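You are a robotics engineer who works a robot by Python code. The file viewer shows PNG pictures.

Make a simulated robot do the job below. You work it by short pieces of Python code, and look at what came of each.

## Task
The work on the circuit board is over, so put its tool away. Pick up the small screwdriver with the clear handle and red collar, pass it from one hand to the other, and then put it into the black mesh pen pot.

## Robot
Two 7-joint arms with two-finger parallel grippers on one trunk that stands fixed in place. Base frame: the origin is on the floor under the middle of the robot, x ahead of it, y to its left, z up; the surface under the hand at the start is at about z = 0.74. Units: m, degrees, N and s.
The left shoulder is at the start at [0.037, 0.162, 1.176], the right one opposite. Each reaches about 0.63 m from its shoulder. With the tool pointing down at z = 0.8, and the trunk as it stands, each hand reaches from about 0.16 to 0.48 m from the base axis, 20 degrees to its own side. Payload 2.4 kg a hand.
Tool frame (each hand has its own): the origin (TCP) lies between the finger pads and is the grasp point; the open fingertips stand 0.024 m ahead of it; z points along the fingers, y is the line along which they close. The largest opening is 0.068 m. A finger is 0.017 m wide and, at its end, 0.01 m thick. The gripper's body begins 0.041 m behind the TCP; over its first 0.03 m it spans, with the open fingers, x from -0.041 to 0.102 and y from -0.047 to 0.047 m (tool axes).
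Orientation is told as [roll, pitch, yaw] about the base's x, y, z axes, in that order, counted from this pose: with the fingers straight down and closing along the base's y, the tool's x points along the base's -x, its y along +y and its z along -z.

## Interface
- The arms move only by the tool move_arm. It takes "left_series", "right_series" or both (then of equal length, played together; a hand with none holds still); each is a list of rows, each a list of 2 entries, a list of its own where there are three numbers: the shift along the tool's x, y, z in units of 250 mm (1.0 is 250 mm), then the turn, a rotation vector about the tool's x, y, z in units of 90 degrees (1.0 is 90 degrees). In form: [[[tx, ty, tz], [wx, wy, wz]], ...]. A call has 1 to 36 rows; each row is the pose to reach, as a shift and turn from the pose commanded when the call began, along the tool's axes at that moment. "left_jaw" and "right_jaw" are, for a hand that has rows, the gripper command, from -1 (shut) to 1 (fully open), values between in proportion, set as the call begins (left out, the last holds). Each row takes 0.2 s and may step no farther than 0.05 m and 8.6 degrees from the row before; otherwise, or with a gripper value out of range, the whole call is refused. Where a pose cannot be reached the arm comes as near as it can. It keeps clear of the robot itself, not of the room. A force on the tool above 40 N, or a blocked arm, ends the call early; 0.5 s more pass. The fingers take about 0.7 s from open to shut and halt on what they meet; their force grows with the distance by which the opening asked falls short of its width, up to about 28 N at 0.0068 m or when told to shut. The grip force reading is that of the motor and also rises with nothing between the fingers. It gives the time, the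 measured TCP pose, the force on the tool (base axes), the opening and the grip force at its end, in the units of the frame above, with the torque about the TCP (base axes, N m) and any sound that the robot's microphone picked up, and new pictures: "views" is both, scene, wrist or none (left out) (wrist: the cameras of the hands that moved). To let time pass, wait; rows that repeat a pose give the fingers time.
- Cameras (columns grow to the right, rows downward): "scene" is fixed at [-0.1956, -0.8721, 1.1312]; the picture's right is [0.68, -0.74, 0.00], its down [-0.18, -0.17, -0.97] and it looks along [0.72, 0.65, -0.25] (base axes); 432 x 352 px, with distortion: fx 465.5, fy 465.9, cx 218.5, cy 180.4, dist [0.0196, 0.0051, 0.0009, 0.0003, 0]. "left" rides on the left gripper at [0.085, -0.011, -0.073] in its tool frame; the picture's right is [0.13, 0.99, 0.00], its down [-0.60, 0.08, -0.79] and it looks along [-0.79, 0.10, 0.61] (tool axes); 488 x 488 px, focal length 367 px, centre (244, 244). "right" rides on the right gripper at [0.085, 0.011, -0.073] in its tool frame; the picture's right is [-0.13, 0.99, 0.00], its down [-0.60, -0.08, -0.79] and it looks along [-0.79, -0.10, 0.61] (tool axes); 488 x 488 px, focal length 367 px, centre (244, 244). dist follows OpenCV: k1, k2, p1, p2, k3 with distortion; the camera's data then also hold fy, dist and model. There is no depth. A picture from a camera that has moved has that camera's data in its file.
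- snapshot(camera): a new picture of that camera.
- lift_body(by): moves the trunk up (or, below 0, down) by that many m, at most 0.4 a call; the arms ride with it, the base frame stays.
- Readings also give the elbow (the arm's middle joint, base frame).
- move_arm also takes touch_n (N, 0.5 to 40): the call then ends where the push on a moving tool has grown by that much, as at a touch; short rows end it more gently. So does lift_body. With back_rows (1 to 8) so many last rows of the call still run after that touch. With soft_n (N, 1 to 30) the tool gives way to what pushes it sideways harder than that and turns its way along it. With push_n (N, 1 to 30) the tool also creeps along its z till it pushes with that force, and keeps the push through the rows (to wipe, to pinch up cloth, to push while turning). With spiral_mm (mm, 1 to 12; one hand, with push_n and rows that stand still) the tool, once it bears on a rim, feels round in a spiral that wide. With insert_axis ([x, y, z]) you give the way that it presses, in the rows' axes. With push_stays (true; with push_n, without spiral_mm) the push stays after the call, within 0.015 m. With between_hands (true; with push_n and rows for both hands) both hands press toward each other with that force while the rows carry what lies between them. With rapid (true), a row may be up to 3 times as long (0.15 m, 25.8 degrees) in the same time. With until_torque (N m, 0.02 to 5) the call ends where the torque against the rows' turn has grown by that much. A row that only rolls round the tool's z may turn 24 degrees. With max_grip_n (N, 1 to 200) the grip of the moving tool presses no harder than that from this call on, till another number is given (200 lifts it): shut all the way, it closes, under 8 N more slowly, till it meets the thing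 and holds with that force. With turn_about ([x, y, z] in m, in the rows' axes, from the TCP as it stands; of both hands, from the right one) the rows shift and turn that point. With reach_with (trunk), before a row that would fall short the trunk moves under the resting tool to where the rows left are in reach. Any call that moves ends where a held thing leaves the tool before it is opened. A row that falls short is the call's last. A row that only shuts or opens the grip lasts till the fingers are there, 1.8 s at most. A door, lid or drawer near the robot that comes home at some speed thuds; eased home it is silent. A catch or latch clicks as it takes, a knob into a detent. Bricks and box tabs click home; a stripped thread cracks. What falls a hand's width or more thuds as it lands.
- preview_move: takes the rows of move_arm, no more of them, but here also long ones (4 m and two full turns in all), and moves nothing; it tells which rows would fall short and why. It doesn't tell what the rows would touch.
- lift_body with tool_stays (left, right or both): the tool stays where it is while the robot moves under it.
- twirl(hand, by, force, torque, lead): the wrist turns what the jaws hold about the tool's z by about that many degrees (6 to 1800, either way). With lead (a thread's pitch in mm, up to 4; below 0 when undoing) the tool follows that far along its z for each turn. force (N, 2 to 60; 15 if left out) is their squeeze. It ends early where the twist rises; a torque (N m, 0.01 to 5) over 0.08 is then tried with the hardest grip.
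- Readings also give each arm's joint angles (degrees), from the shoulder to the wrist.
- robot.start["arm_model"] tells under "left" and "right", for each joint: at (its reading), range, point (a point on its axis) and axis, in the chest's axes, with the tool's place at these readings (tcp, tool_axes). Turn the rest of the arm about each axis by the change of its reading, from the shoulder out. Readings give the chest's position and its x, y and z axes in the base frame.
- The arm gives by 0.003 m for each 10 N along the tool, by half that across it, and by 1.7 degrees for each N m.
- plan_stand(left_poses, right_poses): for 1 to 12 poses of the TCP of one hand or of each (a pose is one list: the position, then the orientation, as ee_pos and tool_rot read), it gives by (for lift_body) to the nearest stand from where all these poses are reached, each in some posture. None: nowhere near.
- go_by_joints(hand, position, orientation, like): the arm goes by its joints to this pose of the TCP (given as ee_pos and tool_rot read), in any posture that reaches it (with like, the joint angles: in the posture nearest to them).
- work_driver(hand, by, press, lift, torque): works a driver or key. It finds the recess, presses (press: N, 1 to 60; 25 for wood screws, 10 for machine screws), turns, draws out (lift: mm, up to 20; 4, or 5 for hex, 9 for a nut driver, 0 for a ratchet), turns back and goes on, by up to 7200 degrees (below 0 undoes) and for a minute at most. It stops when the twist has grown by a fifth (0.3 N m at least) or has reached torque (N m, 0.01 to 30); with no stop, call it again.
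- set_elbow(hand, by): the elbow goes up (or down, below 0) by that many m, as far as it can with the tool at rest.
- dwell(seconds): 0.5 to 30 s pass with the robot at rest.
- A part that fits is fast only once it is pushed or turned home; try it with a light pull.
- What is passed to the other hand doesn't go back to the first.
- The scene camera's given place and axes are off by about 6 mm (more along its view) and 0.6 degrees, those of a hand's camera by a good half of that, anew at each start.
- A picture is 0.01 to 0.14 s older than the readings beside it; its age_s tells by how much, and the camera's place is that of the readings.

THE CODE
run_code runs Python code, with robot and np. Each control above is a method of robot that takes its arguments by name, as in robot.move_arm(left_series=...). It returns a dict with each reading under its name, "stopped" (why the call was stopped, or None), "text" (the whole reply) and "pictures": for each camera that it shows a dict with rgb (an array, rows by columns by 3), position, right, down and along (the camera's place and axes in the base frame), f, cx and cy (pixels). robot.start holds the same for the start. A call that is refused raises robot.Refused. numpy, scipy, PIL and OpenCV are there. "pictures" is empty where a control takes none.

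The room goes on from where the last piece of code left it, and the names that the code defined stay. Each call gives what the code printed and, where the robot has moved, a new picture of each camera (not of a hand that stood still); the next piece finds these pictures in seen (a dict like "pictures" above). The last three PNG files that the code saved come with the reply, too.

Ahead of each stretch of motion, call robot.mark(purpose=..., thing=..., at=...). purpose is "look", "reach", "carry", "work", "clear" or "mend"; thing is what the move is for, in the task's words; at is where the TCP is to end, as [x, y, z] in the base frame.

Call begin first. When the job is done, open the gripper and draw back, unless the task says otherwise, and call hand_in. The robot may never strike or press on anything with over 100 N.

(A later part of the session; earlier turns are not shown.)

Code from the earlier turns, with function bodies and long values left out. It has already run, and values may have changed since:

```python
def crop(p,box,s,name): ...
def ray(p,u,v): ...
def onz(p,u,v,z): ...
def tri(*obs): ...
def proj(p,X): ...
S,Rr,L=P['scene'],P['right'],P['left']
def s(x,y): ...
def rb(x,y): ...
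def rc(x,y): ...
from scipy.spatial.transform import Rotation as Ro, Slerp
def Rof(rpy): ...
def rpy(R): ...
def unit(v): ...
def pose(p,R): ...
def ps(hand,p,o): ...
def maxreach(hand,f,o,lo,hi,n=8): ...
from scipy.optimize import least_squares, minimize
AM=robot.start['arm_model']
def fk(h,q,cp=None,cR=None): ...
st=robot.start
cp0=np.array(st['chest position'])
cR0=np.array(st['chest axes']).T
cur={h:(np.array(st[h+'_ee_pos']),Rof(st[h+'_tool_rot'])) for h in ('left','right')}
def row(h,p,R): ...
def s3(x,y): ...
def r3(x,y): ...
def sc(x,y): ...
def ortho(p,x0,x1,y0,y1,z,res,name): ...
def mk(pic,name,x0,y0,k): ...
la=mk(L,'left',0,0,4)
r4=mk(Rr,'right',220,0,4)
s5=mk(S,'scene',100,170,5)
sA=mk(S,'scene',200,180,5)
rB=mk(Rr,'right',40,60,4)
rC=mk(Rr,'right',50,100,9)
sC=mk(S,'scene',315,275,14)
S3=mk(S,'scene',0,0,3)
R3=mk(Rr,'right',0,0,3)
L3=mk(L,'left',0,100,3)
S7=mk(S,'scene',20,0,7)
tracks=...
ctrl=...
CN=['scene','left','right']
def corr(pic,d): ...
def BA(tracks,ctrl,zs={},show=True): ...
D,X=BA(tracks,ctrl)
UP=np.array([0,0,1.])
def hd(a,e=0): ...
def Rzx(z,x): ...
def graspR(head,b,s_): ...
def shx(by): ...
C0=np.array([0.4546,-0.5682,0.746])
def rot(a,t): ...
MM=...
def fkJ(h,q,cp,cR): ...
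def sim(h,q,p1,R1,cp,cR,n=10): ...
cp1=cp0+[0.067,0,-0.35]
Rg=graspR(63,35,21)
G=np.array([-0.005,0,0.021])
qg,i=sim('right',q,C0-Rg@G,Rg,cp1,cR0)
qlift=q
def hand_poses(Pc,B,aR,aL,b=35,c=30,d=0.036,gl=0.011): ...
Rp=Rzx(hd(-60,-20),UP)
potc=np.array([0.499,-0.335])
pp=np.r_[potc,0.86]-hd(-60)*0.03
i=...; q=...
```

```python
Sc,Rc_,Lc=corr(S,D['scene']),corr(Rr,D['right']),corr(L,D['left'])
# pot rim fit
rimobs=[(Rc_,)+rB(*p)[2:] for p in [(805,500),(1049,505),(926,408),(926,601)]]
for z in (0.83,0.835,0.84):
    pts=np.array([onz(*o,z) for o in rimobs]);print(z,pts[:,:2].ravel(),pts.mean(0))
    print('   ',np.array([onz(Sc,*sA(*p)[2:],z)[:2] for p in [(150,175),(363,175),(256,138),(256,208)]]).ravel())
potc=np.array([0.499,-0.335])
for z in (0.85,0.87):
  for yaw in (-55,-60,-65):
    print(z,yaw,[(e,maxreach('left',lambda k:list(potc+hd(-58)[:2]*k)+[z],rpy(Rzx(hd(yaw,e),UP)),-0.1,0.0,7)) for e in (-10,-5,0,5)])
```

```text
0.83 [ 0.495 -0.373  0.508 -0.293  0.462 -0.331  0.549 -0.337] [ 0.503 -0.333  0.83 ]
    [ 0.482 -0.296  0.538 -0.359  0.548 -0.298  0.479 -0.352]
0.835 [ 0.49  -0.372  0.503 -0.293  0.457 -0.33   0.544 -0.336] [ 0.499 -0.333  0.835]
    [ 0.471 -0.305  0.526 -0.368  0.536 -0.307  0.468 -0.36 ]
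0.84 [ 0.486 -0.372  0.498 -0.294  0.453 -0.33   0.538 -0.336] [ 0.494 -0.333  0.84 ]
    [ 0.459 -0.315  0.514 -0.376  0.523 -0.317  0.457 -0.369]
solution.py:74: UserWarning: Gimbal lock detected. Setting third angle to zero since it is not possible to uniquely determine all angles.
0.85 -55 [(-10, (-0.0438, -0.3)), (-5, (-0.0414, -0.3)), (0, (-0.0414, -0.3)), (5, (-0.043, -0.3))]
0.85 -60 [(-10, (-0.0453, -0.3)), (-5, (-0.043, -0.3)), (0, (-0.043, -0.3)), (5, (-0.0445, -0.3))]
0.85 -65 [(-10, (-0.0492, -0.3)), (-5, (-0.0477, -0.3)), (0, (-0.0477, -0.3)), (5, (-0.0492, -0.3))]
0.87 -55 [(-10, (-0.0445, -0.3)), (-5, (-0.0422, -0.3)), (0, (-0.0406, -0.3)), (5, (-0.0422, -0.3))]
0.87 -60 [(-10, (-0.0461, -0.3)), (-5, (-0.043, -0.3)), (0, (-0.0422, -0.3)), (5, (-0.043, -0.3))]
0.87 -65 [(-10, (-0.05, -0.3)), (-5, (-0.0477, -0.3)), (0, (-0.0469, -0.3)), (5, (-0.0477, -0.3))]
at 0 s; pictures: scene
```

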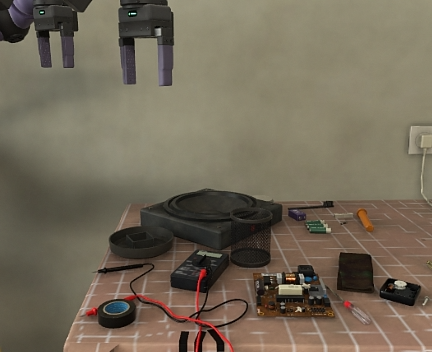

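```python
def ik(h,p,R,q0,cp,cR,ez=None,wq=1e-4,mar=0):
    rg=MM[h][3];q0=np.clip(np.array(q0,float),rg[:,0]+mar+.01,rg[:,1]-mar-.01)
    def f(q):
        t,T,pts,J=fkJ(h,q,cp,cR)
        return np.r_[(p-t)*1e3,Ro.from_matrix(R@T.T).as_rotvec()*200,(q-q0)*wq*100,0 if ez is None else (pts[3][2]-ez)*100]
    so=least_squares(f,q0,bounds=(rg[:,0]+mar,rg[:,1]-mar))
    return so.x,round(float(np.linalg.norm(so.fun[:6])),1),fkJ(h,so.x,cp,cR)[2][3]
Rp=Rzx(hd(-60,-3),UP);pp=np.r_[potc,0.855]-hd(-58)*0.045
qp1=ik('left',pp,Rp,[110,-22,-100,45,150,-5,140],cp1,cR0);qp2=ik('left',pp,Rp,[110,-22,-100,45,0,-5,-70],cp1,cR0)
print(qp1,qp2)
qL0=np.array(st['left_joint angles']);qR0=qlift
bb,cc=np.radians([35,15])
def hov(qp,x0):
    def f(v):
        qR,qL=v[:7],v[7:]
        tR,TR,pR,_=fkJ('right',qR,cp1,cR0);tL,TL,pL,_=fkJ('left',qL,cp1,cR0)
        B=TR@[np.cos(bb),0,np.sin(bb)];eR=TR@[-np.sin(bb),0,np.cos(bb)];BL=TL@[np.cos(cc),0,-np.sin(cc)];eL=TL@[np.sin(cc),0,np.cos(cc)]
        r=list((tR+TR@G+0.036*B-tL-TL[:,2]*0.013)*1e3)+list((B-BL)*200)+[max(0,eR@eL+0.1)*100]
        for h,q in (('right',qR),('left',qL)):
            rg=MM[h][3];r+=list(np.maximum(0,18-np.minimum(q-rg[:,0],rg[:,1]-q))*0.5)
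        r+=[max(0,0.88-pR[3][2])*200,max(0,0.86-pL[3][2])*200,max(0,0.93-pR[5][2])*200,max(0,0.9-pL[5][2])*200,max(0,0.88-(tR+TR@G-0.08*B)[2])*200]
        r+=list((qR-qR0)*0.02)+list((qL-qL0)*0.02)+list((qL-qp)*0.02)
        f.o=dict(P=tR+TR@G,B=B,zR=TR[:,2],zL=TL[:,2],az=np.degrees(np.arccos(eR@eL)).round(),eR=pR[3],wR=pR[5],eL=pL[3],wL=pL[5])
        return np.array(r)
    so=least_squares(f,x0,max_nfev=80);f(so.x);return so.cost,so.x,f.o
rng=np.random.default_rng(0)
for qp in (qp1[0],qp2[0]):
    out=[hov(qp,np.r_[qR0,(qL0+qp)/2]+rng.normal(0,1,14)*np.tile([20,15,20,15,70,50,70],2)) for k in range(14)]
    out.sort(key=lambda a:a[0]);last=-1
    for c_,x,o in out[:9]:
        if c_-last>0.1: print(round(c_,1),x.round(),o)
        last=c_
    print()
```

```text
(array([ 118.404,  -23.   , -116.752,   57.571,  164.   ,   15.205,  147.329]), 4.7, array([0.3  , 0.047, 0.904])) (array([ 111.218,  -21.377, -105.096,   56.648,    5.815,  -14.839,  -68.942]), 0.0, array([0.309, 0.052, 0.884]))
6.2 [   1.  129.   36.  126.   39.  -35. -102.  104.    6.  -55.   53.  146.  -47.  154.] {'P': array([ 0.474, -0.137,  1.004]), 'B': array([0.436, 0.418, 0.797]), 'zR': array([0.966, 0.252, 0.059]), 'zL': array([ 0.009, -0.983,  0.185]), 'az': np.float64(96.0), 'eR': array([ 0.134, -0.338,  0.988]), 'wR': array([ 0.292, -0.183,  0.998]), 'eL': array([0.337, 0.167, 0.882]), 'wL': array([0.488, 0.054, 1.   ])}
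6.7 [  14.  122.   43.  126.   76.  -48. -136.  100.   -1.  -45.   57.  146.  -47.  154.] {'P': array([ 0.413, -0.163,  1.036]), 'B': array([0.533, 0.432, 0.728]), 'zR': array([ 0.984,  0.174, -0.035]), 'zL': array([-0.19 , -0.924,  0.331]), 'az': np.float64(105.0), 'eR': array([ 0.098, -0.356,  0.969]), 'wR': array([ 0.228, -0.194,  1.047]), 'eL': array([0.339, 0.141, 0.869]), 'wL': array([0.466, 0.018, 1.003])}
7.3 [-10. 105.  34.  84. 146. -97.  14. 119.  -5. -95.  93.  82. -25.  83.] {'P': array([ 0.373, -0.278,  0.841]), 'B': array([-0.758,  0.432, -0.489]), 'zR': array([ 0.099,  0.676, -0.73 ]), 'zL': array([ 0.151, -0.868, -0.472]), 'az': np.float64(96.0), 'eR': array([ 0.143, -0.389,  0.896]), 'wR': array([ 0.35 , -0.404,  0.977]), 'eL': array([0.317, 0.115, 0.926]), 'wL': array([ 0.319, -0.107,  0.908])}
8.9 [-17. 129.  23. 108. -67. -94. -32. 135.  -1. -69.  56. 133. -35. 117.] {'P': array([ 0.398, -0.207,  1.111]), 'B': array([-0.789,  0.163,  0.592]), 'zR': array([0.051, 0.25 , 0.967]), 'zL': array([ 0.134, -0.991,  0.015]), 'az': np.float64(96.0), 'eR': array([ 0.182, -0.341,  0.967]), 'wR': array([ 0.383, -0.254,  0.93 ]), 'eL': array([0.277, 0.135, 0.99 ]), 'wL': array([ 0.345, -0.024,  1.129])}
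9.5 [ 108.   59.   12.  124.  110.  -96. -134.  104.   -5.  -43.   85.  146.  -41.  154.] {'P': array([ 0.215, -0.176,  1.062]), 'B': array([0.358, 0.325, 0.875]), 'zR': array([0.716, 0.69 , 0.106]), 'zL': array([-0.599, -0.766,  0.234]), 'az': np.float64(172.0), 'eR': array([ 0.211, -0.371,  0.879]), 'wR': array([ 0.081, -0.306,  1.047]), 'eL': array([0.332, 0.123, 0.889]), 'wL': array([ 0.335, -0.028,  1.052])}
11.1 [ 108.   53.  -60.  126.   27.  -54. -117.  123.   14.  -66.   47.  146.  -60.  154.] {'P': array([ 0.459, -0.077,  1.052]), 'B': array([0.172, 0.221, 0.96 ]), 'zR': array([0.848, 0.393, 0.355]), 'zL': array([ 0.093, -0.994, -0.057]), 'az': np.float64(103.0), 'eR': array([ 0.257, -0.339,  0.879]), 'wR': array([ 0.299, -0.151,  0.991]), 'eL': array([0.306, 0.196, 0.951]), 'wL': array([0.449, 0.109, 1.097])}

7.3 [  5.  99.  33.  91. 146. -63. -18. 100.  -5. -68.  83.  54. -37.  26.] {'P': array([ 0.432, -0.266,  0.952]), 'B': array([ 0.008,  0.422, -0.906]), 'zR': array([ 0.64 ,  0.708, -0.297]), 'zL': array([ 0.382, -0.914, -0.137]), 'az': np.float64(106.0), 'eR': array([ 0.124, -0.396,  0.88 ]), 'wR': array([ 0.31 , -0.398,  1.003]), 'eL': array([0.337, 0.117, 0.86 ]), 'wL': array([ 0.363, -0.087,  0.944])}
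9.7 [  12.   99.   34.  103.  146.  -97. -151.  108.   11.  -85.  113.   40.  -22.   -8.] {'P': array([ 0.306, -0.228,  0.885]), 'B': array([ 0.883,  0.414, -0.221]), 'zR': array([ 0.155,  0.667, -0.729]), 'zL': array([ 0.136, -0.983, -0.127]), 'az': np.float64(120.0), 'eR': array([ 0.117, -0.396,  0.88 ]), 'wR': array([ 0.282, -0.352,  1.023]), 'eL': array([0.335, 0.184, 0.887]), 'wL': array([ 0.314, -0.037,  0.9  ])}
11.1 [-20. 123.  82.  71. 146. -83. -47. 116.  -5. -81. 101. -18. -79.  81.] {'P': array([ 0.374, -0.17 ,  1.086]), 'B': array([ 0.476,  0.009, -0.879]), 'zR': array([ 0.487,  0.786, -0.38 ]), 'zL': array([ 0.658, -0.385,  0.647]), 'az': np.float64(96.0), 'eR': array([ 0.169, -0.348,  0.965]), 'wR': array([ 0.284, -0.32 ,  1.153]), 'eL': array([0.32 , 0.115, 0.918]), 'wL': array([ 0.273, -0.101,  0.939])}
12.9 [ -13.  129.    6.   92.  -93.  -86. -117.  137.   -5.  -76.   76.   52.  -62.  -10.] {'P': array([ 0.425, -0.221,  1.068]), 'B': array([ 0.284,  0.947, -0.153]), 'zR': array([0.18 , 0.668, 0.722]), 'zL': array([ 0.846, -0.533, -0.032]), 'az': np.float64(96.0), 'eR': array([ 0.173, -0.345,  0.966]), 'wR': array([ 0.393, -0.343,  0.93 ]), 'eL': array([0.272, 0.116, 0.991]), 'wL': array([ 0.284, -0.092,  1.069])}
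at 0 s; pictures: none, as the robot has not moved
```

```python
import warnings;warnings.filterwarnings('ignore')
def hposes(Pc,B,hR,hL,b=35,c=15,d=0.036,gl=0.013):
    eR=hd(hR);eR=unit(eR-B*(B@eR));eL=hd(hL);eL=unit(eL-B*(B@eL))
    b,c=np.radians([b,c]);RR=Rzx(np.sin(b)*B+np.cos(b)*eR,B);RL=Rzx(-np.sin(c)*B+np.cos(c)*eL,B)
    return (Pc-RR@G,RR),(Pc+d*B-RL[:,2]*gl,RL),np.degrees(np.arccos(eR@eL))
for Pc in ([0.44,-0.18,0.97],[0.42,-0.2,0.96],[0.46,-0.15,0.98]):
  for Bh,Be in ((60,55),(50,65),(80,50)):
    for hR,hL in ((35,-65),(55,-60),(80,-60)):
        (pR,RR),(pL,RL),az=hposes(np.array(Pc),hd(Bh,Be),hR,hL)
        q,i=sim('right',qlift,pR,RR,cp1,cR0)
        q2,i2=sim('left',qp2[0],pL,RL,cp1,cR0)
        q3,i3=sim('left',q2,pL-0.08*RL[:,2],RL,cp1,cR0)
        print(Pc,Bh,Be,hR,hL,round(az),'R',q.round(),i['err'],i['trav'],i['elbow'],'L',q2.round(),i2['err'],i2['trav'],i2['elbow'],q3.round(),RL[:,2])
```

```text
[0.44, -0.18, 0.97] 60 55 35 -65 90 R [ 27. 115.  -2. 124.  21.   6. -94.] 0.0 196 [ 0.087 -0.379  0.931] L [130.  17. -96.  94.  29. -13. -55.] 0.0 66 [0.296 0.205 0.964] [134.  35. -96. 114.  30. -15. -55.] [ 0.455 -0.888  0.064]
[0.44, -0.18, 0.97] 60 55 55 -60 109 R [  10.  134.   -8.  105.   51.   50. -106.] 0.0 258 [ 0.111 -0.336  0.993] L [134.  15. -98.  95.  35. -17. -56.] 0.0 69 [0.287 0.201 0.977] [139.  34. -98. 116.  37. -20. -55.] [ 0.513 -0.858  0.025]
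[0.44, -0.18, 0.97] 60 55 80 -60 139 R [  78.   15.   31.   91.   93. -115. -172.] 0.0393 584 [ 0.328 -0.237  0.787] L [134.  15. -98.  95.  35. -17. -56.] 0.0 69 [0.287 0.201 0.977] [139.  34. -98. 116.  37. -20. -55.] [ 0.513 -0.858  0.025]
[0.44, -0.18, 0.97] 50 65 35 -65 96 R [ 30. 103.  -3. 127.  10.   1. -83.] 0.0 205 [ 0.103 -0.395  0.887] L [ 145.   11. -114.   85.   36.    5.  -52.] 0.0 73 [0.26  0.183 1.007] [ 153.   28. -117.  103.   35.    6.  -52.] [ 0.392 -0.917 -0.076]
[0.44, -0.18, 0.97] 50 65 55 -60 114 R [  7. 105.  13. 110.  23.  31. -85.] 0.0 261 [ 0.124 -0.392  0.895] L [ 151.    8. -118.   86.   43.    3.  -52.] 0.0 80 [0.245 0.175 1.021] [ 160.   25. -121.  105.   43.    4.  -52.] [ 0.456 -0.884 -0.107]
[0.44, -0.18, 0.97] 50 65 80 -60 141 R [ 170.   92. -131.  127.  131.  -19. -172.] 0.1151 375 [ 0.123 -0.402  0.835] L [ 151.    8. -118.   86.   43.    3.  -52.] 0.0 80 [0.245 0.175 1.021] [ 160.   25. -121.  105.   43.    4.  -52.] [ 0.456 -0.884 -0.107]
[0.44, -0.18, 0.97] 80 50 35 -65 85 R [ 27. 105.   1. 124. -17.   8. -77.] 0.0 222 [ 0.102 -0.393  0.894] L [113.  16. -81. 103.   7. -32. -57.] 0.0 69 [0.326 0.205 0.906] [111.  33. -80. 126.   8. -38. -55.] [ 0.518 -0.815  0.26 ]
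[0.44, -0.18, 0.97] 80 50 55 -60 101 R [ 10. 116.   8. 105.  19.  38. -97.] 0.0 249 [ 0.116 -0.376  0.937] L [117.  15. -83. 104.  13. -38. -56.] 0.0 71 [0.321 0.201 0.921] [116.  31. -81. 128.  14. -46. -54.] [ 0.587 -0.779  0.22 ]
[0.44, -0.18, 0.97] 80 50 80 -60 132 R [-66. 115. 103.  73. 164. -77. 125.] 0.002 416 [ 0.219 -0.367  0.875] L [117.  15. -83. 104.  13. -38. -56.] 0.0 71 [0.321 0.201 0.921] [116.  31. -81. 128.  14. -46. -54.] [ 0.587 -0.779  0.22 ]
[0.42, -0.2, 0.96] 60 55 35 -65 90 R [ 44. 116. -19. 126.  16.  11. -92.] 0.0 202 [ 0.061 -0.382  0.916] L [127.  14. -92.  97.  27. -21. -55.] 0.0 65 [0.303 0.193 0.957] [130.  32. -91. 119.  29. -24. -54.] [ 0.455 -0.888  0.064]
[0.42, -0.2, 0.96] 60 55 55 -60 109 R [  17.  133.  -16.  107.   49.   54. -107.] 0.0 262 [ 0.092 -0.341  0.988] L [131.  13. -94.  98.  33. -25. -55.] 0.0 68 [0.294 0.189 0.97 ] [135.  30. -92. 119.  35. -29. -54.] [ 0.513 -0.858  0.025]
[0.42, -0.2, 0.96] 60 55 80 -60 139 R [  75.   19.   33.   92.   99. -115. -172.] 0.0327 545 [ 0.319 -0.254  0.777] L [131.  13. -94.  98.  33. -25. -55.] 0.0 68 [0.294 0.189 0.97 ] [135.  30. -92. 119.  35. -29. -54.] [ 0.513 -0.858  0.025]
[0.42, -0.2, 0.96] 50 65 35 -65 96 R [ 61. 105. -34. 129.   2.   6. -76.] 0.0 203 [ 0.075 -0.397  0.871] L [ 144.    9. -109.   89.   37.   -2.  -55.] 0.0 70 [0.264 0.177 1.005] [ 151.   27. -112.  108.   37.   -2.  -54.] [ 0.392 -0.917 -0.076]
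[0.42, -0.2, 0.96] 50 65 55 -60 114 R [ 36. 101. -14. 112.  14.  35. -79.] 0.0 249 [ 0.104 -0.398  0.874] L [ 149.    7. -112.   90.   44.   -5.  -55.] 0.0 76 [0.249 0.169 1.017] [ 157.   25. -115.  109.   45.   -5.  -55.] [ 0.456 -0.884 -0.107]
[0.42, -0.2, 0.96] 50 65 80 -60 141 R [ 170.   99. -127.  127.  132.  -29. -172.] 0.1133 358 [ 0.114 -0.402  0.806] L [ 149.    7. -112.   90.   44.   -5.  -55.] 0.0 76 [0.249 0.169 1.017] [ 157.   25. -115.  109.   45.   -5.  -55.] [ 0.456 -0.884 -0.107]
[0.42, -0.2, 0.96] 80 50 35 -65 85 R [ 61. 103. -31. 126. -26.  14. -71.] 0.0 224 [ 0.081 -0.398  0.868] L [111.  12. -81. 105.   5. -38. -56.] 0.0 70 [0.33  0.188 0.903] [110.  28. -79. 129.   6. -46. -55.] [ 0.518 -0.815  0.26 ]
[0.42, -0.2, 0.96] 80 50 55 -60 101 R [ 25. 112.  -4. 108.  12.  41. -93.] 0.0 253 [ 0.097 -0.385  0.917] L [115.  11. -82. 106.  11. -45. -55.] 0.0 72 [0.325 0.182 0.918] [115.  26. -80. 130.  12. -54. -54.] [ 0.587 -0.779  0.22 ]
[0.42, -0.2, 0.96] 80 50 80 -60 132 R [-66. 110. 103.  77. 164. -79. 125.] 0.0064 448 [ 0.199 -0.379  0.868] L [115.  11. -82. 106.  11. -45. -55.] 0.0 72 [0.325 0.182 0.918] [115.  26. -80. 130.  12. -54. -54.] [ 0.587 -0.779  0.22 ]
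[0.46, -0.15, 0.98] 60 55 35 -65 90 R [  9. 117.  18. 122.  18.  -0. -89.] 0.0 187 [ 0.118 -0.371  0.945] L [ 133.   21. -101.   91.   30.   -5.  -54.] 0.0 71 [0.286 0.222 0.97 ] [ 139.   39. -104.  110.   31.   -5.  -54.] [ 0.455 -0.888  0.064]
[0.46, -0.15, 0.98] 60 55 55 -60 109 R [   3.  138.    1.  103.   57.   46. -108.] 0.0 250 [ 0.132 -0.322  1.004] L [ 138.   19. -105.   92.   37.   -8.  -55.] 0.0 75 [0.276 0.218 0.985] [ 145.   37. -108.  112.   38.   -9.  -55.] [ 0.513 -0.858  0.025]
[0.46, -0.15, 0.98] 60 55 80 -60 139 R [  92.  -23.   78.   89.   41. -115. -172.] 0.1433 475 [ 0.325 -0.222  0.756] L [ 138.   19. -105.   92.   37.   -8.  -55.] 0.0 75 [0.276 0.218 0.985] [ 145.   37. -108.  112.   38.   -9.  -55.] [ 0.513 -0.858  0.025]
[0.46, -0.15, 0.98] 50 65 35 -65 96 R [ -2. 107.  30. 125.   4.  -6. -74.] 0.0 203 [ 0.135 -0.387  0.906] L [ 146.   14. -118.   82.   33.   13.  -50.] 0.0 79 [0.258 0.196 1.008] [ 155.   30. -122.   98.   32.   15.  -50.] [ 0.392 -0.917 -0.076]
[0.46, -0.15, 0.98] 50 65 55 -60 114 R [ -8. 112.  26. 108.  37.  28. -96.] 0.0 254 [ 0.147 -0.379  0.922] L [ 152.   11. -123.   83.   40.   10.  -49.] 0.0 85 [0.242 0.187 1.021] [ 162.   27. -128.  100.   39.   13.  -49.] [ 0.456 -0.884 -0.107]
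[0.46, -0.15, 0.98] 50 65 80 -60 141 R [  61.  -23.   68.  100.   53. -115. -172.] 0.0787 517 [ 0.274 -0.31   0.745] L [ 152.   11. -123.   83.   40.   10.  -49.] 0.0 85 [0.242 0.187 1.021] [ 162.   27. -128.  100.   39.   13.  -49.] [ 0.456 -0.884 -0.107]
[0.46, -0.15, 0.98] 80 50 35 -65 85 R [  2. 110.  25. 122. -16.   1. -75.] 0.0 215 [ 0.129 -0.382  0.92 ] L [114.  22. -82. 101.   9. -25. -57.] 0.0 70 [0.319 0.228 0.91 ] [112.  40. -81. 123.  10. -28. -56.] [ 0.518 -0.815  0.26 ]
[0.46, -0.15, 0.98] 80 50 55 -60 101 R [  -1.  122.   19.  103.   27.   34. -101.] 0.0 240 [ 0.139 -0.361  0.957] L [118.  21. -85. 103.  15. -31. -56.] 0.0 72 [0.313 0.225 0.924] [118.  39. -83. 125.  16. -36. -55.] [ 0.587 -0.779  0.22 ]
[0.46, -0.15, 0.98] 80 50 80 -60 132 R [-66. 122. 103.  70. 163. -73. 126.] 0.0 394 [ 0.24  -0.352  0.883] L [118.  21. -85. 103.  15. -31. -56.] 0.0 72 [0.313 0.225 0.924] [118.  39. -83. 125.  16. -36. -55.] [ 0.587 -0.779  0.22 ]
at 0 s; pictures: none, as the robot has not moved
```

```python
def resample(ps_,n,ease=0.3):
    # ps_: dense list of (p,R) -> n poses, evenly spaced with soft ends
    d=[0]+[max(np.linalg.norm(b[0]-a[0])/0.05,Ro.from_matrix(a[1].T@b[1]).magnitude()/np.radians(8.6))+1e-9 for a,b in zip(ps_,ps_[1:])]
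    d=np.cumsum(d);d/=d[-1]
    t=(np.arange(n)+.5)/n;w=np.minimum(1,0.25+np.minimum(t,1-t)/ease*0.75) if ease else np.ones(n);u=np.minimum(np.cumsum(w)/w.sum(),1)
    sl=Slerp(d,Ro.from_matrix(np.array([a[1] for a in ps_])));Pp=np.array([a[0] for a in ps_])
    return [(np.array([np.interp(x,d,Pp[:,i]) for i in range(3)]),sl(x).as_matrix()) for x in u]
def line(a,b,m=30):
    sl=Slerp([0,1],Ro.from_matrix(np.array([a[1],b[1]])))
    return [(a[0]+(b[0]-a[0])*t,sl(t).as_matrix()) for t in np.linspace(0,1,m)]
def rows(h,ps_):
    al=[cur[h]]+ps_
    print(h,len(ps_),'rows, max step',round(max(np.linalg.norm(b[0]-a[0]) for a,b in zip(al,al[1:])),4),round(np.degrees(max(Ro.from_matrix(a[1].T@b[1]).magnitude() for a,b in zip(al,al[1:]))),1))
    return [row(h,*a) for a in ps_]
def jaw(g): return float(2*g/0.068-1)
PH=np.array([0.46,-0.17,0.97]);BH=hd(70,52)
HR,HL,az=hposes(PH,BH,45,-62)
Lpre=(HL[0]-0.09*HL[1][:,2]+[0,0,0.35],HL[1])
qs,_=sim('left',[125,30,-90,100,22,-20,-55],*Lpre,cp0,cR0);print(qs,_,Lpre[0])
dense=[]
e0=Ro.from_matrix(cur['left'][1]@fkJ('left',qL0,cp0,cR0)[1].T).as_rotvec()
for t in np.linspace(0,1,60):
    _,T,_,_=fkJ('left',qL0+(qs-qL0)*t,cp0,cR0)
    dense.append((cur['left'][0]+(Lpre[0]-cur['left'][0])*t,Ro.from_rotvec(e0*(1-t)).as_matrix()@T))
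rl=rows('left',resample(dense,32,0.15))
rr=rows('right',resample(line(cur['right'],(np.array([0.38,-0.515,1.2]),Rg)),32,0.25))
print(robot.preview_move(left_series=rl,right_series=rr)['text'])
```

```text
[120.544  33.265 -92.211 102.474  19.958 -12.944 -56.681] {'err': 0.0, 'trav': 10, 'elbow': array([0.228, 0.272, 1.272]), 'minz': 1.272} [ 0.412 -0.063  1.334]
left 32 rows, max step 0.0103 7.7
right 32 rows, max step 0.0091 2.6
left hand would fall short: row 28 (row 28: the arm would meet the robot's body; short by 0.004 m and 225.0 degrees; another posture of the arm reaches the last pose; with reach_with the robot looks for a place from which the rows are in reach)
at 0 s; pictures: scene
```

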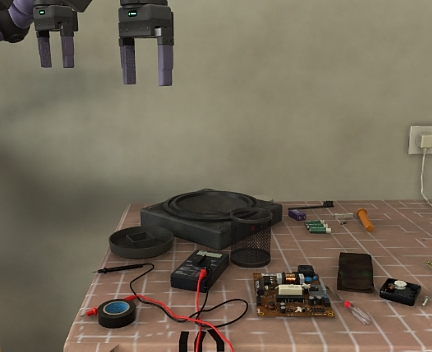

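```python
def rows(h,ps_):
    al=[cur[h]]+ps_
    print(h,len(ps_),'rows, max step',round(max(np.linalg.norm(b[0]-a[0]) for a,b in zip(al,al[1:])),4),round(np.degrees(max(Ro.from_matrix(a[1].T@b[1]).magnitude() for a,b in zip(al,al[1:]))),1))
    out=[row(h,*a) for a in ps_];prev=np.zeros(3)
    for r_ in out:
        w=np.array(r_[1]);n=np.linalg.norm(w)
        if n>1:
            w2=w*(n-4)/n
            if np.linalg.norm(w2-prev)<np.linalg.norm(w-prev): w=w2
        r_[1]=[float(a) for a in w];prev=w
    return out
print(np.array([a[1] for a in rl[25:29]]))
rl=rows('left',resample(dense,32,0.15))
print(robot.preview_move(left_series=rl,right_series=rr)['text'])
```

```text
[[-0.786 -1.156  1.285]
 [-0.88  -1.167  1.321]
 [ 0.938  1.128 -1.303]
 [ 0.96   1.066 -1.254]]
left 32 rows, max step 0.0103 7.7
every row is in reach
at 0 s; pictures: scene
```

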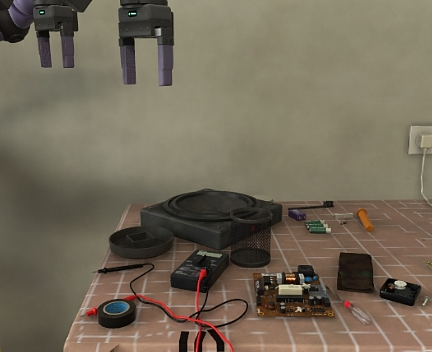

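```python
robot.mark(purpose='reach',thing='small screwdriver',at=[0.38,-0.515,1.2])
r1=robot.move_arm(left_series=rl,right_series=rr,left_jaw=jaw(0.045),right_jaw=jaw(0.028),views='both')
print(r1['text'])
def meas(r,h): return (np.array(r[h+'_ee_pos']),Rof(r[h+'_tool_rot']))
cur['left']=Lpre;cur['right']=(np.array([0.38,-0.515,1.2]),Rg)
def err(r):
    for h in cur:
        p,R=meas(r,h);t,T,pts,_=fkJ(h,r[h+'_joint angles'],np.array(r['chest position']),np.array(r['chest axes']).T)
        print(h,'meas-cmd mm',(p-cur[h][0])*1e3,Ro.from_matrix(R@cur[h][1].T).as_rotvec(degrees=True),'meas-fk',(p-t)*1e3,'ext',np.linalg.norm(pts[5]-pts[1]).round(4))
err(r1)
```

```text
clock: 7.5
left_ee_pos: [0.4096, -0.0642, 1.3332]
left_tool_rot: [105.7, 58.7, -133.9]
left_force: [-0.2, -0.6, -0.7]
left_moment: [-0.01, -0.01, -0.01]
left_finger_gap: 0.045
left_finger_force: 0.0
left_joint angles: [123.1, 33.5, -93.2, 106.2, 16.4, -15.9, -51.5]
left_elbow: [0.2246, 0.2729, 1.2797]
right_ee_pos: [0.3773, -0.5157, 1.1976]
right_tool_rot: [-24.7, 32.3, 48.8]
right_force: [-0.6, -0.7, 0.5]
right_moment: [0.01, 0.02, -0.01]
right_finger_gap: 0.0279
right_finger_force: 0.1
right_joint angles: [-34.2, 134.9, 17.0, 48.5, 96.6, -80.4, -72.0]
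right_elbow: [0.1622, -0.3247, 1.2974]
left joints allow a turn about the tool's z of: [230.0, -330.0]
right joints allow a turn about the tool's z of: [250.0, -100.0]
trunk travel left (down, up): [-0.39, 0.46]
chest position: [0.0281, 0.0028, 1.1792]
chest axes: [[0.9971, -0.0002, -0.0767], [0.0, 1.0, -0.0028], [0.0767, 0.0028, 0.9971]]
left meas-cmd mm [-2.863 -0.833 -0.731] [ 0.05  -0.122 -0.102] meas-fk [11.347  4.869 -5.24 ] ext 0.3186
right meas-cmd mm [-2.7 -0.7 -2.4] [ 0.285  0.21  -0.332] meas-fk [ 9.209  3.794 -3.087] ext 0.4411
at 8 s; pictures: scene, right, left
```

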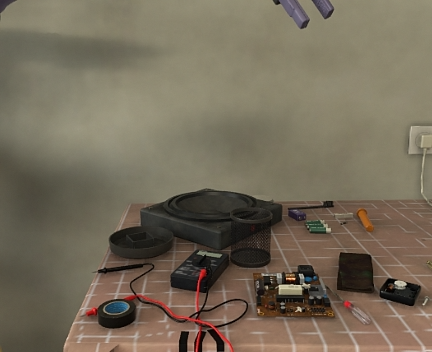

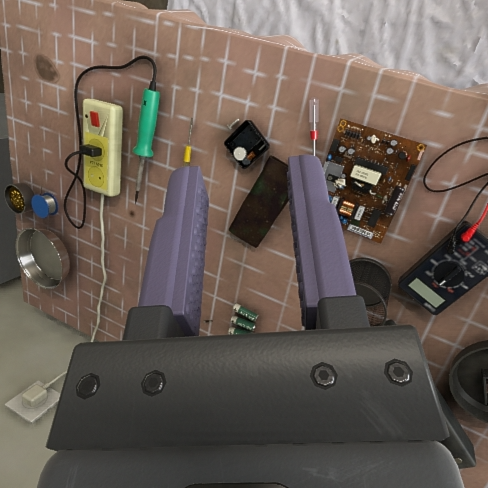

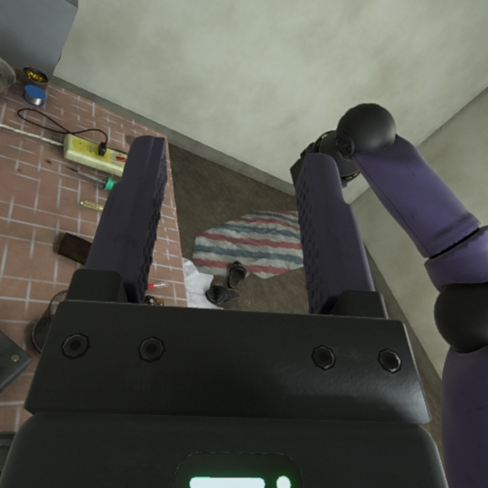

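```python
robot.mark(purpose='reach',thing='small screwdriver',at=[0.38,-0.515,0.85])
r2=robot.lift_body(by=-0.35)
print(r2['text'])
for h in cur: cur[h]=(cur[h][0]+[0,0,-0.35],cur[h][1])
err(r2)
```

```text
clock: 12.5
left_ee_pos: [0.4085, -0.0645, 0.9841]
left_tool_rot: [105.7, 58.6, -133.9]
left_force: [-0.8, 0.0, 0.1]
left_moment: [-0.03, 0.01, 0.0]
left_finger_gap: 0.045
left_finger_force: 0.0
left_joint angles: [141.2, 37.9, -86.3, 122.6, 26.0, -29.5, -56.3]
left_elbow: [0.2745, 0.2887, 0.9264]
right_ee_pos: [0.3787, -0.5174, 0.8497]
right_tool_rot: [-24.8, 32.4, 48.9]
right_force: [0.2, 0.3, 0.1]
right_moment: [-0.01, 0.0, 0.01]
right_finger_gap: 0.0279
right_finger_force: 0.1
right_joint angles: [6.3, 118.8, 17.2, 74.6, 77.2, -92.9, -65.8]
right_elbow: [0.1544, -0.3683, 0.9352]
trunk travel left (down, up): [-0.04, 0.81]
chest position: [0.0923, 0.0024, 0.8269]
chest axes: [[0.9374, -0.0009, -0.3484], [0.0, 1.0, -0.0026], [0.3484, 0.0024, 0.9373]]
left meas-cmd mm [-3.963 -1.133  0.169] [-0.022 -0.052 -0.102] meas-fk [12.321  3.516 -5.783] ext 0.2675
right meas-cmd mm [-1.3 -2.4 -0.3] [ 0.153  0.212 -0.179] meas-fk [10.96   1.841 -3.143] ext 0.3979
at 12 s; pictures: scene, right, left
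```

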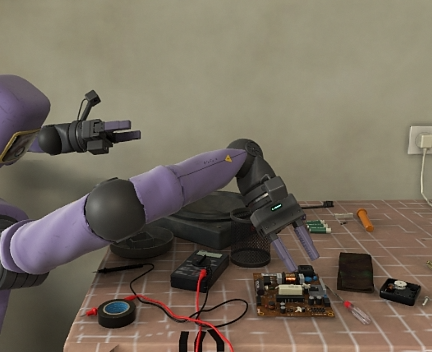

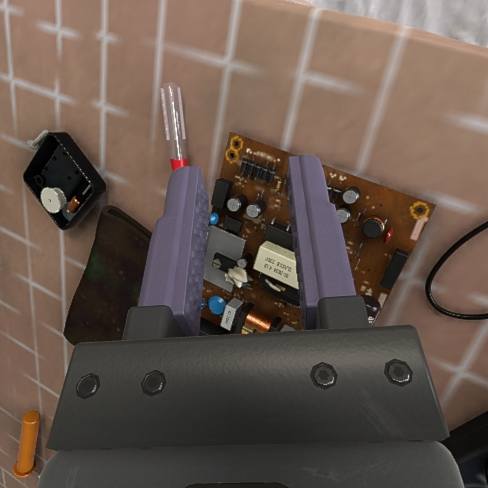

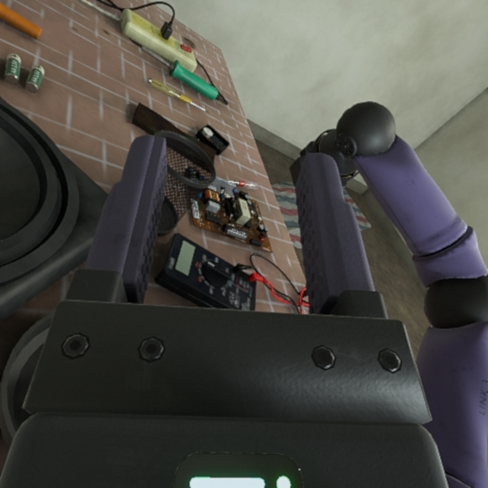

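```python
P1=r1['pictures'];P2=dict(seen)
crop(P2['right'],(140,70,330,260),6,'a.png')
crop(P1['right'],(280,85,440,250),7,'b.png')
crop(P2['scene'],(90,100,390,340),4,'c.png')
for n in ('collar','butt','bc1','bc3','ring1','ring2','blue','hs1','bc2','wal','org'):
    print(n,(proj(corr(P2['right'],D['right']),X[n])+.5-[140,70])*6,(proj(corr(P1['right'],D['right']),X[n])+.5-[280,85])*7)
```

```text
collar [257.51  581.599] [256.756 342.882]
butt [194.165  89.258] [244.829  91.154]
bc1 [560.276 375.145] [434.794 233.045]
bc3 [1785.361  806.755] [1038.65   417.128]
ring1 [595.356 425.861] [457.41  257.202]
ring2 [1704.261  836.289] [1002.436  432.066]
blue [458.007 889.913] [359.413 502.112]
hs1 [402.633 965.322] [339.101 536.482]
bc2 [1161.3   2003.889] [ 715.211 1107.001]
wal [ 207.82  1079.451] [174.445 632.601]
org [-645.748 2078.006] [-613.219 1438.52 ]
at 12 s; pictures: a.png, b.png, c.png
```

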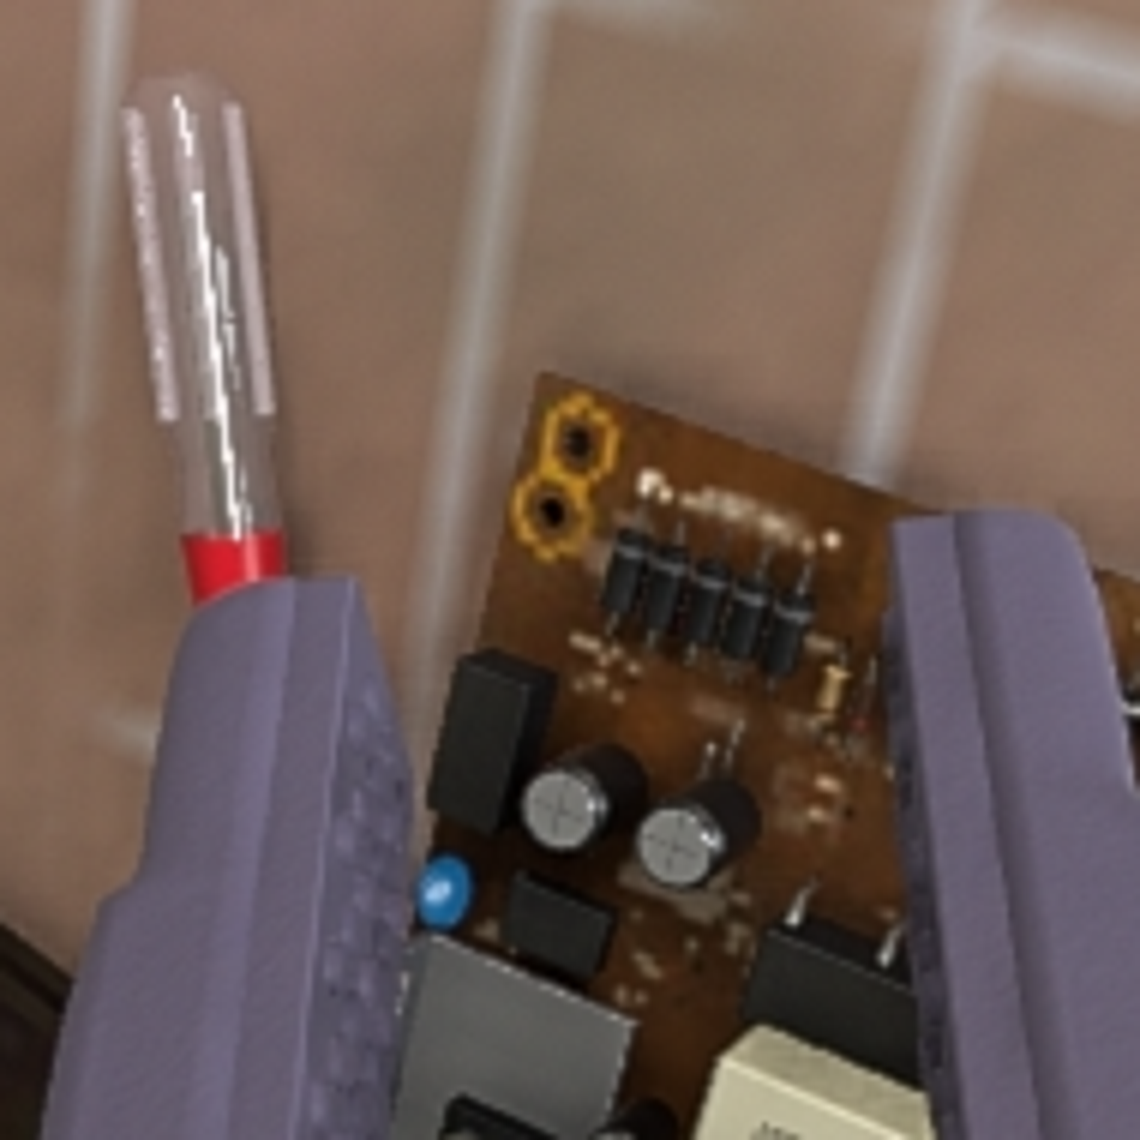

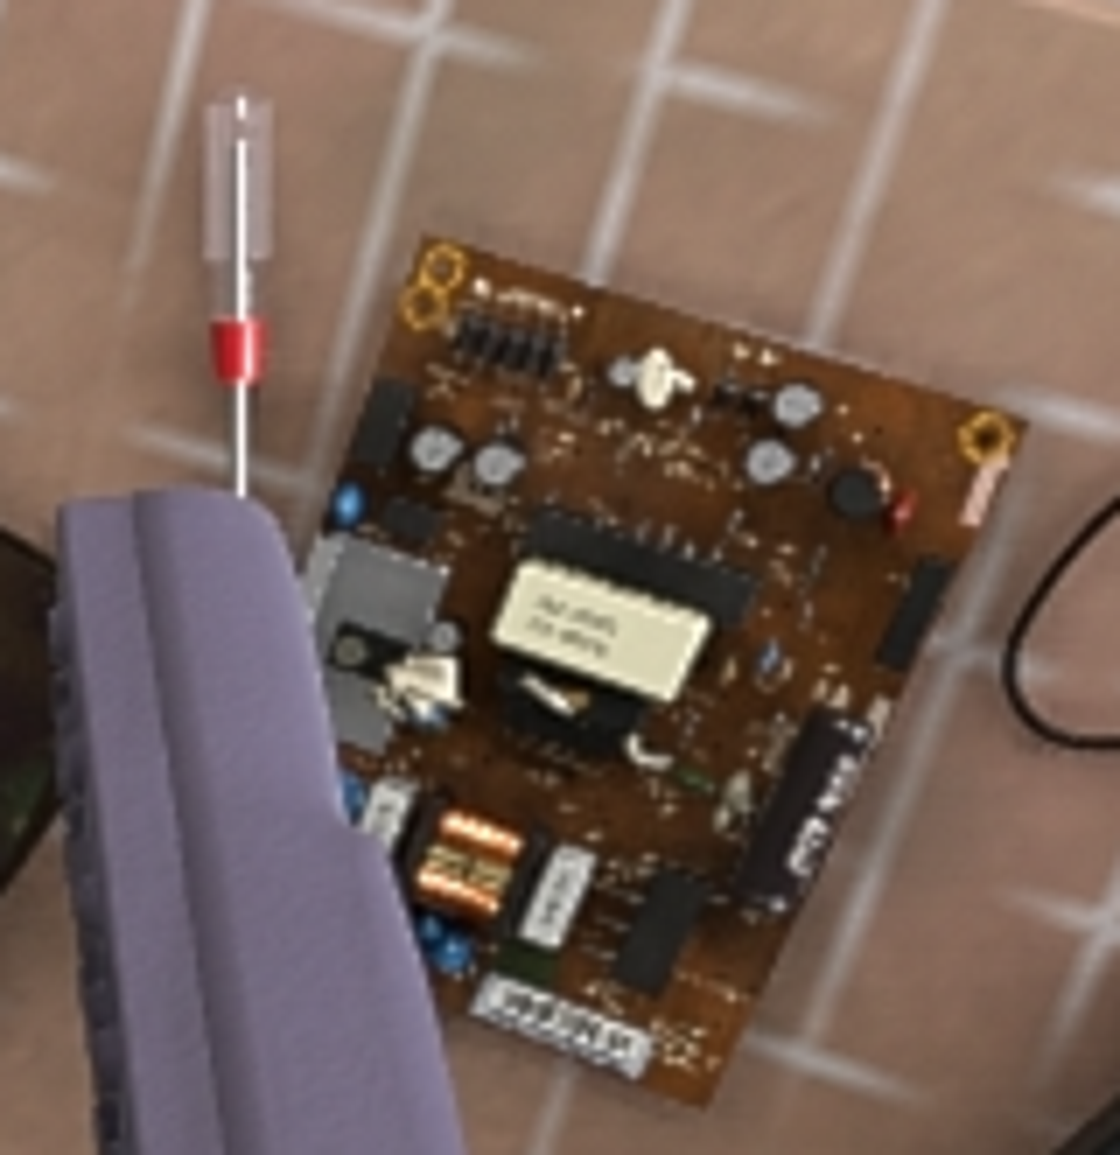

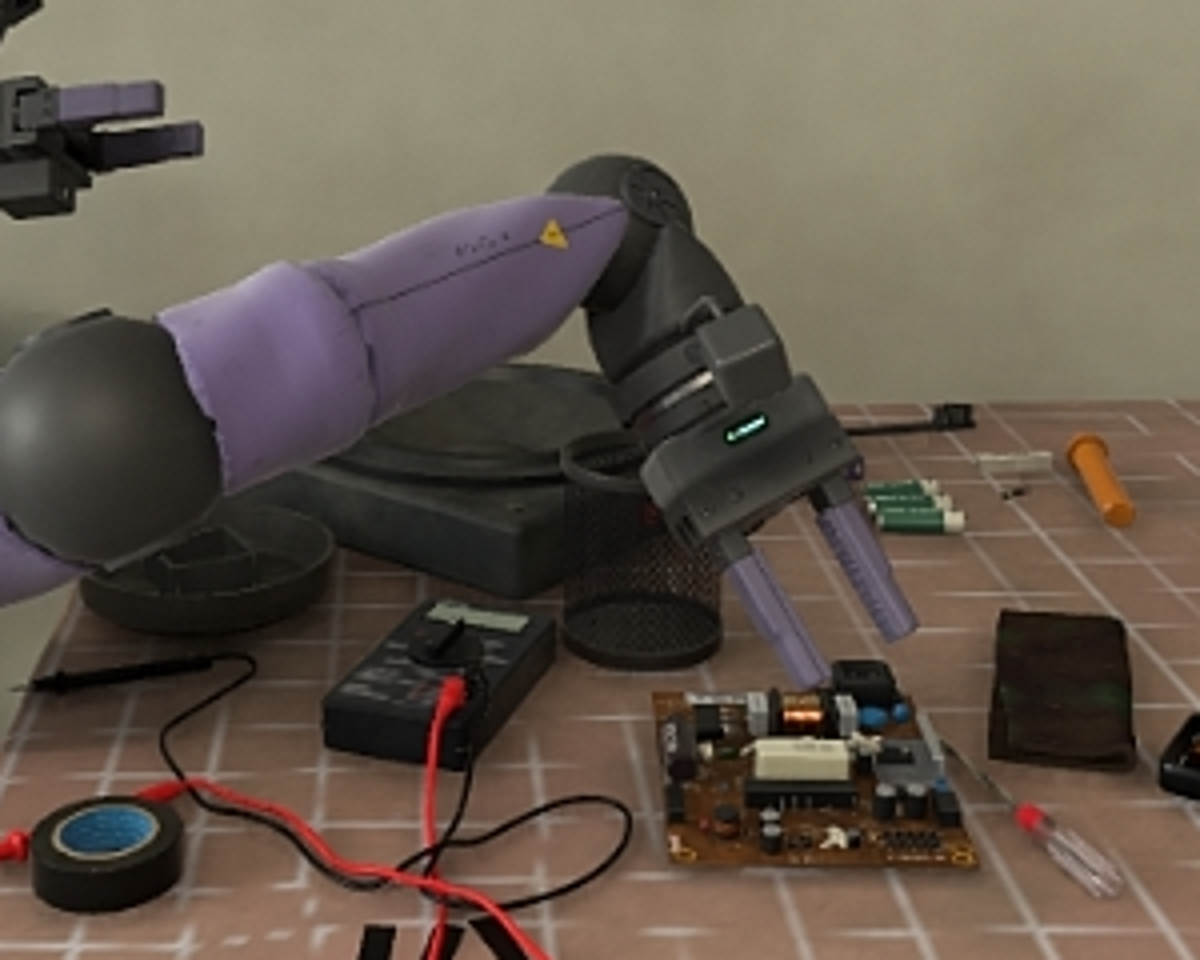

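```python
np.set_printoptions(precision=4)
a2=mk(P2['right'],'right',140,70,6);a1=mk(P1['right'],'right',280,85,7);s4=mk(P2['scene'],'scene',90,100,4)
tracks['collar']+=[a1(237,351)];tracks['butt']=[sC(737,652),rC(135,236),a2(176,72),a1(240,90)]
tracks['bc1']+=[a2(540,370),a1(424,235)];tracks['bc3']+=[a1(1028,424)];tracks['bc2']+=[a1(706,1110)]
tracks['ring1']+=[a2(578,440),a1(443,266)];tracks['ring2']+=[a1(987,437)];tracks['blue']+=[a2(444,891),a1(347,503)]
tracks['cback']=[rC(428,325),a2(233,536),a1(238,320)];tracks['cfront']=[rC(511,347),a1(237,382)]
tracks['hfront']=[rC(355,299),a2(217,417),a1(239,260)];tracks['hback']=[rC(147,240),a2(182,106),a1(239,103)]
tracks['cap1']=[rC(660,142),a2(563,809),a1(434,451)];tracks['cap1']=[rC(627,203),a2(563,809),a1(434,451)];tracks['cap2']=[rC(660,142),a2(679,845),a1(497,464)]
tracks['ring3']=[rC(455,122),a2(551,511),a1(425,305)];tracks['traf']=[rC(880,238),a2(760,1025),a1(522,561)]
del tracks['traf']
m2=meas(r2,'right')
ctrl+=[(a2(355,578),m2,1,-.01395),(a2(413,772),m2,-1,-.01395),(a2(893,521),m2,1,.01395),(s4(902,636),m2,1,-.0185),(s4(815,683),m2,1,.0185)]
D,X=BA(tracks,ctrl)
for n in ('butt','hback','hfront','cback','collar','cfront'):
    d=X[n]-X['collar'];print(n,d@hd(63),d@hd(153),d[2])
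c2=corr(P2['right'],D['right'])
for n,w in (('hfront',(274-157)/6),('hback',(243-123)/6),('cback',(284-183)/6)):
    print(n,'dia',w/366.7*((X[n]-c2['position'])@c2['along']))
crop(P2['scene'],(50,80,160,170),10,'a.png')
ortho(c2,0.39,0.52,-0.64,-0.48,X['collar'][2],0.00015,'b.png')
crop(P2['left'],(150,110,300,260),7,'c.png')
```

```text
rms 0.6050248035267274 max 2.5770378144877832 218 {'scene': array([ 0.0022, -0.0019,  0.0072, -0.0075,  0.0092,  0.0031]), 'left': array([ 0.0033,  0.0046,  0.0039,  0.0015,  0.0011, -0.0035]), 'right': array([-0.0022, -0.0014,  0.0011, -0.0012,  0.0078, -0.0019])} [0.0074 0.0233]
A [ 0.368  -0.1278  0.7618] [0.0008 0.0007 0.0017]
B [ 0.3838 -0.0846  0.7611] [0.0009 0.0008 0.0018]
C [ 0.4266 -0.1011  0.7615] [0.0011 0.0007 0.0018]
D [ 0.4114 -0.1433  0.7612] [0.0009 0.0007 0.0017]
l1 [ 0.408  -0.2739  0.7634] [0.0009 0.0006 0.0016]
l2 [ 0.4223 -0.2681  0.7645] [0.0009 0.0006 0.0016]
l3 [ 0.441  -0.3129  0.7644] [0.001  0.0006 0.0016]
l4 [ 0.4265 -0.3188  0.7632] [0.0009 0.0006 0.0016]
k1 [ 0.5099 -0.2418  0.7839] [0.0012 0.0006 0.0017]
k2 [ 0.4968 -0.0322  0.7856] [0.0017 0.001  0.0022]
k3 [ 0.7054 -0.0205  0.7846] [0.0028 0.0014 0.0024]
k4 [ 0.7187 -0.2295  0.7848] [0.0031 0.0012 0.0024]
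org [ 0.8163 -0.4429  0.746 ] [0.0027 0.001  0.0021]
collar [ 0.458  -0.5684  0.7461] [0.0009 0.0008 0.0015]
butt [ 0.4335 -0.6133  0.7447] [0.0007 0.0008 0.0014]
bc1 [ 0.4165 -0.5684  0.7412] [0.0007 0.0007 0.0015]
bc2 [ 0.4516 -0.3796  0.7415] [0.0009 0.0006 0.0016]
bc3 [ 0.3385 -0.4772  0.7421] [0.0006 0.0007 0.0015]
ring1 [ 0.4154 -0.5605  0.7438] [0.0006 0.0007 0.0015]
ring2 [ 0.3452 -0.4784  0.7434] [0.0006 0.0007 0.0015]
blue [ 0.454  -0.5292  0.7471] [0.0008 0.0006 0.0015]
hs1 [ 0.4591 -0.5249  0.7564] [0.0011 0.0008 0.0015]
hs2 [ 0.4898 -0.4986  0.7558] [0.0013 0.0008 0.0017]
plug [ 0.348  -0.3511  0.7732] [0.0008 0.0006 0.0016]
wal [ 0.5049 -0.5254  0.7394] [0.0013 0.0009 0.0017]
cback [ 0.4553 -0.5734  0.7453] [0.0011 0.0008 0.002 ]
cfront [ 0.4622 -0.5637  0.7433] [0.0011 0.001  0.0023]
hfront [ 0.4499 -0.5842  0.7446] [0.001  0.0008 0.0019]
hback [ 0.4344 -0.6103  0.7454] [0.001 0.001 0.002]
cap1 [ 0.4319 -0.5297  0.7545] [0.0009 0.0006 0.0018]
cap2 [ 0.4226 -0.5209  0.7547] [0.0008 0.0006 0.0018]
ring3 [ 0.4227 -0.5563  0.7421] [0.0009 0.0007 0.0021]
butt -0.051124402396892976 0.001418395713759223 -0.0013916349140686846
hback -0.04807396960493066 0.0019490619262089494 -0.0006889225819174394
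hfront -0.01782615479253894 5.488947850606391e-05 -0.0015008253236858948
cback -0.005731642031688848 0.00010209300277172888 -0.0007337691038571403
collar 0.0 0.0 0.0
cfront 0.006125642559394412 -0.0016313652112516397 -0.002733179834442545
hfront dia 0.01238188059075287
hback dia 0.012126249863030954
cback dia 0.010822959783415704
at 12 s; pictures: a.png, b.png, c.png
```

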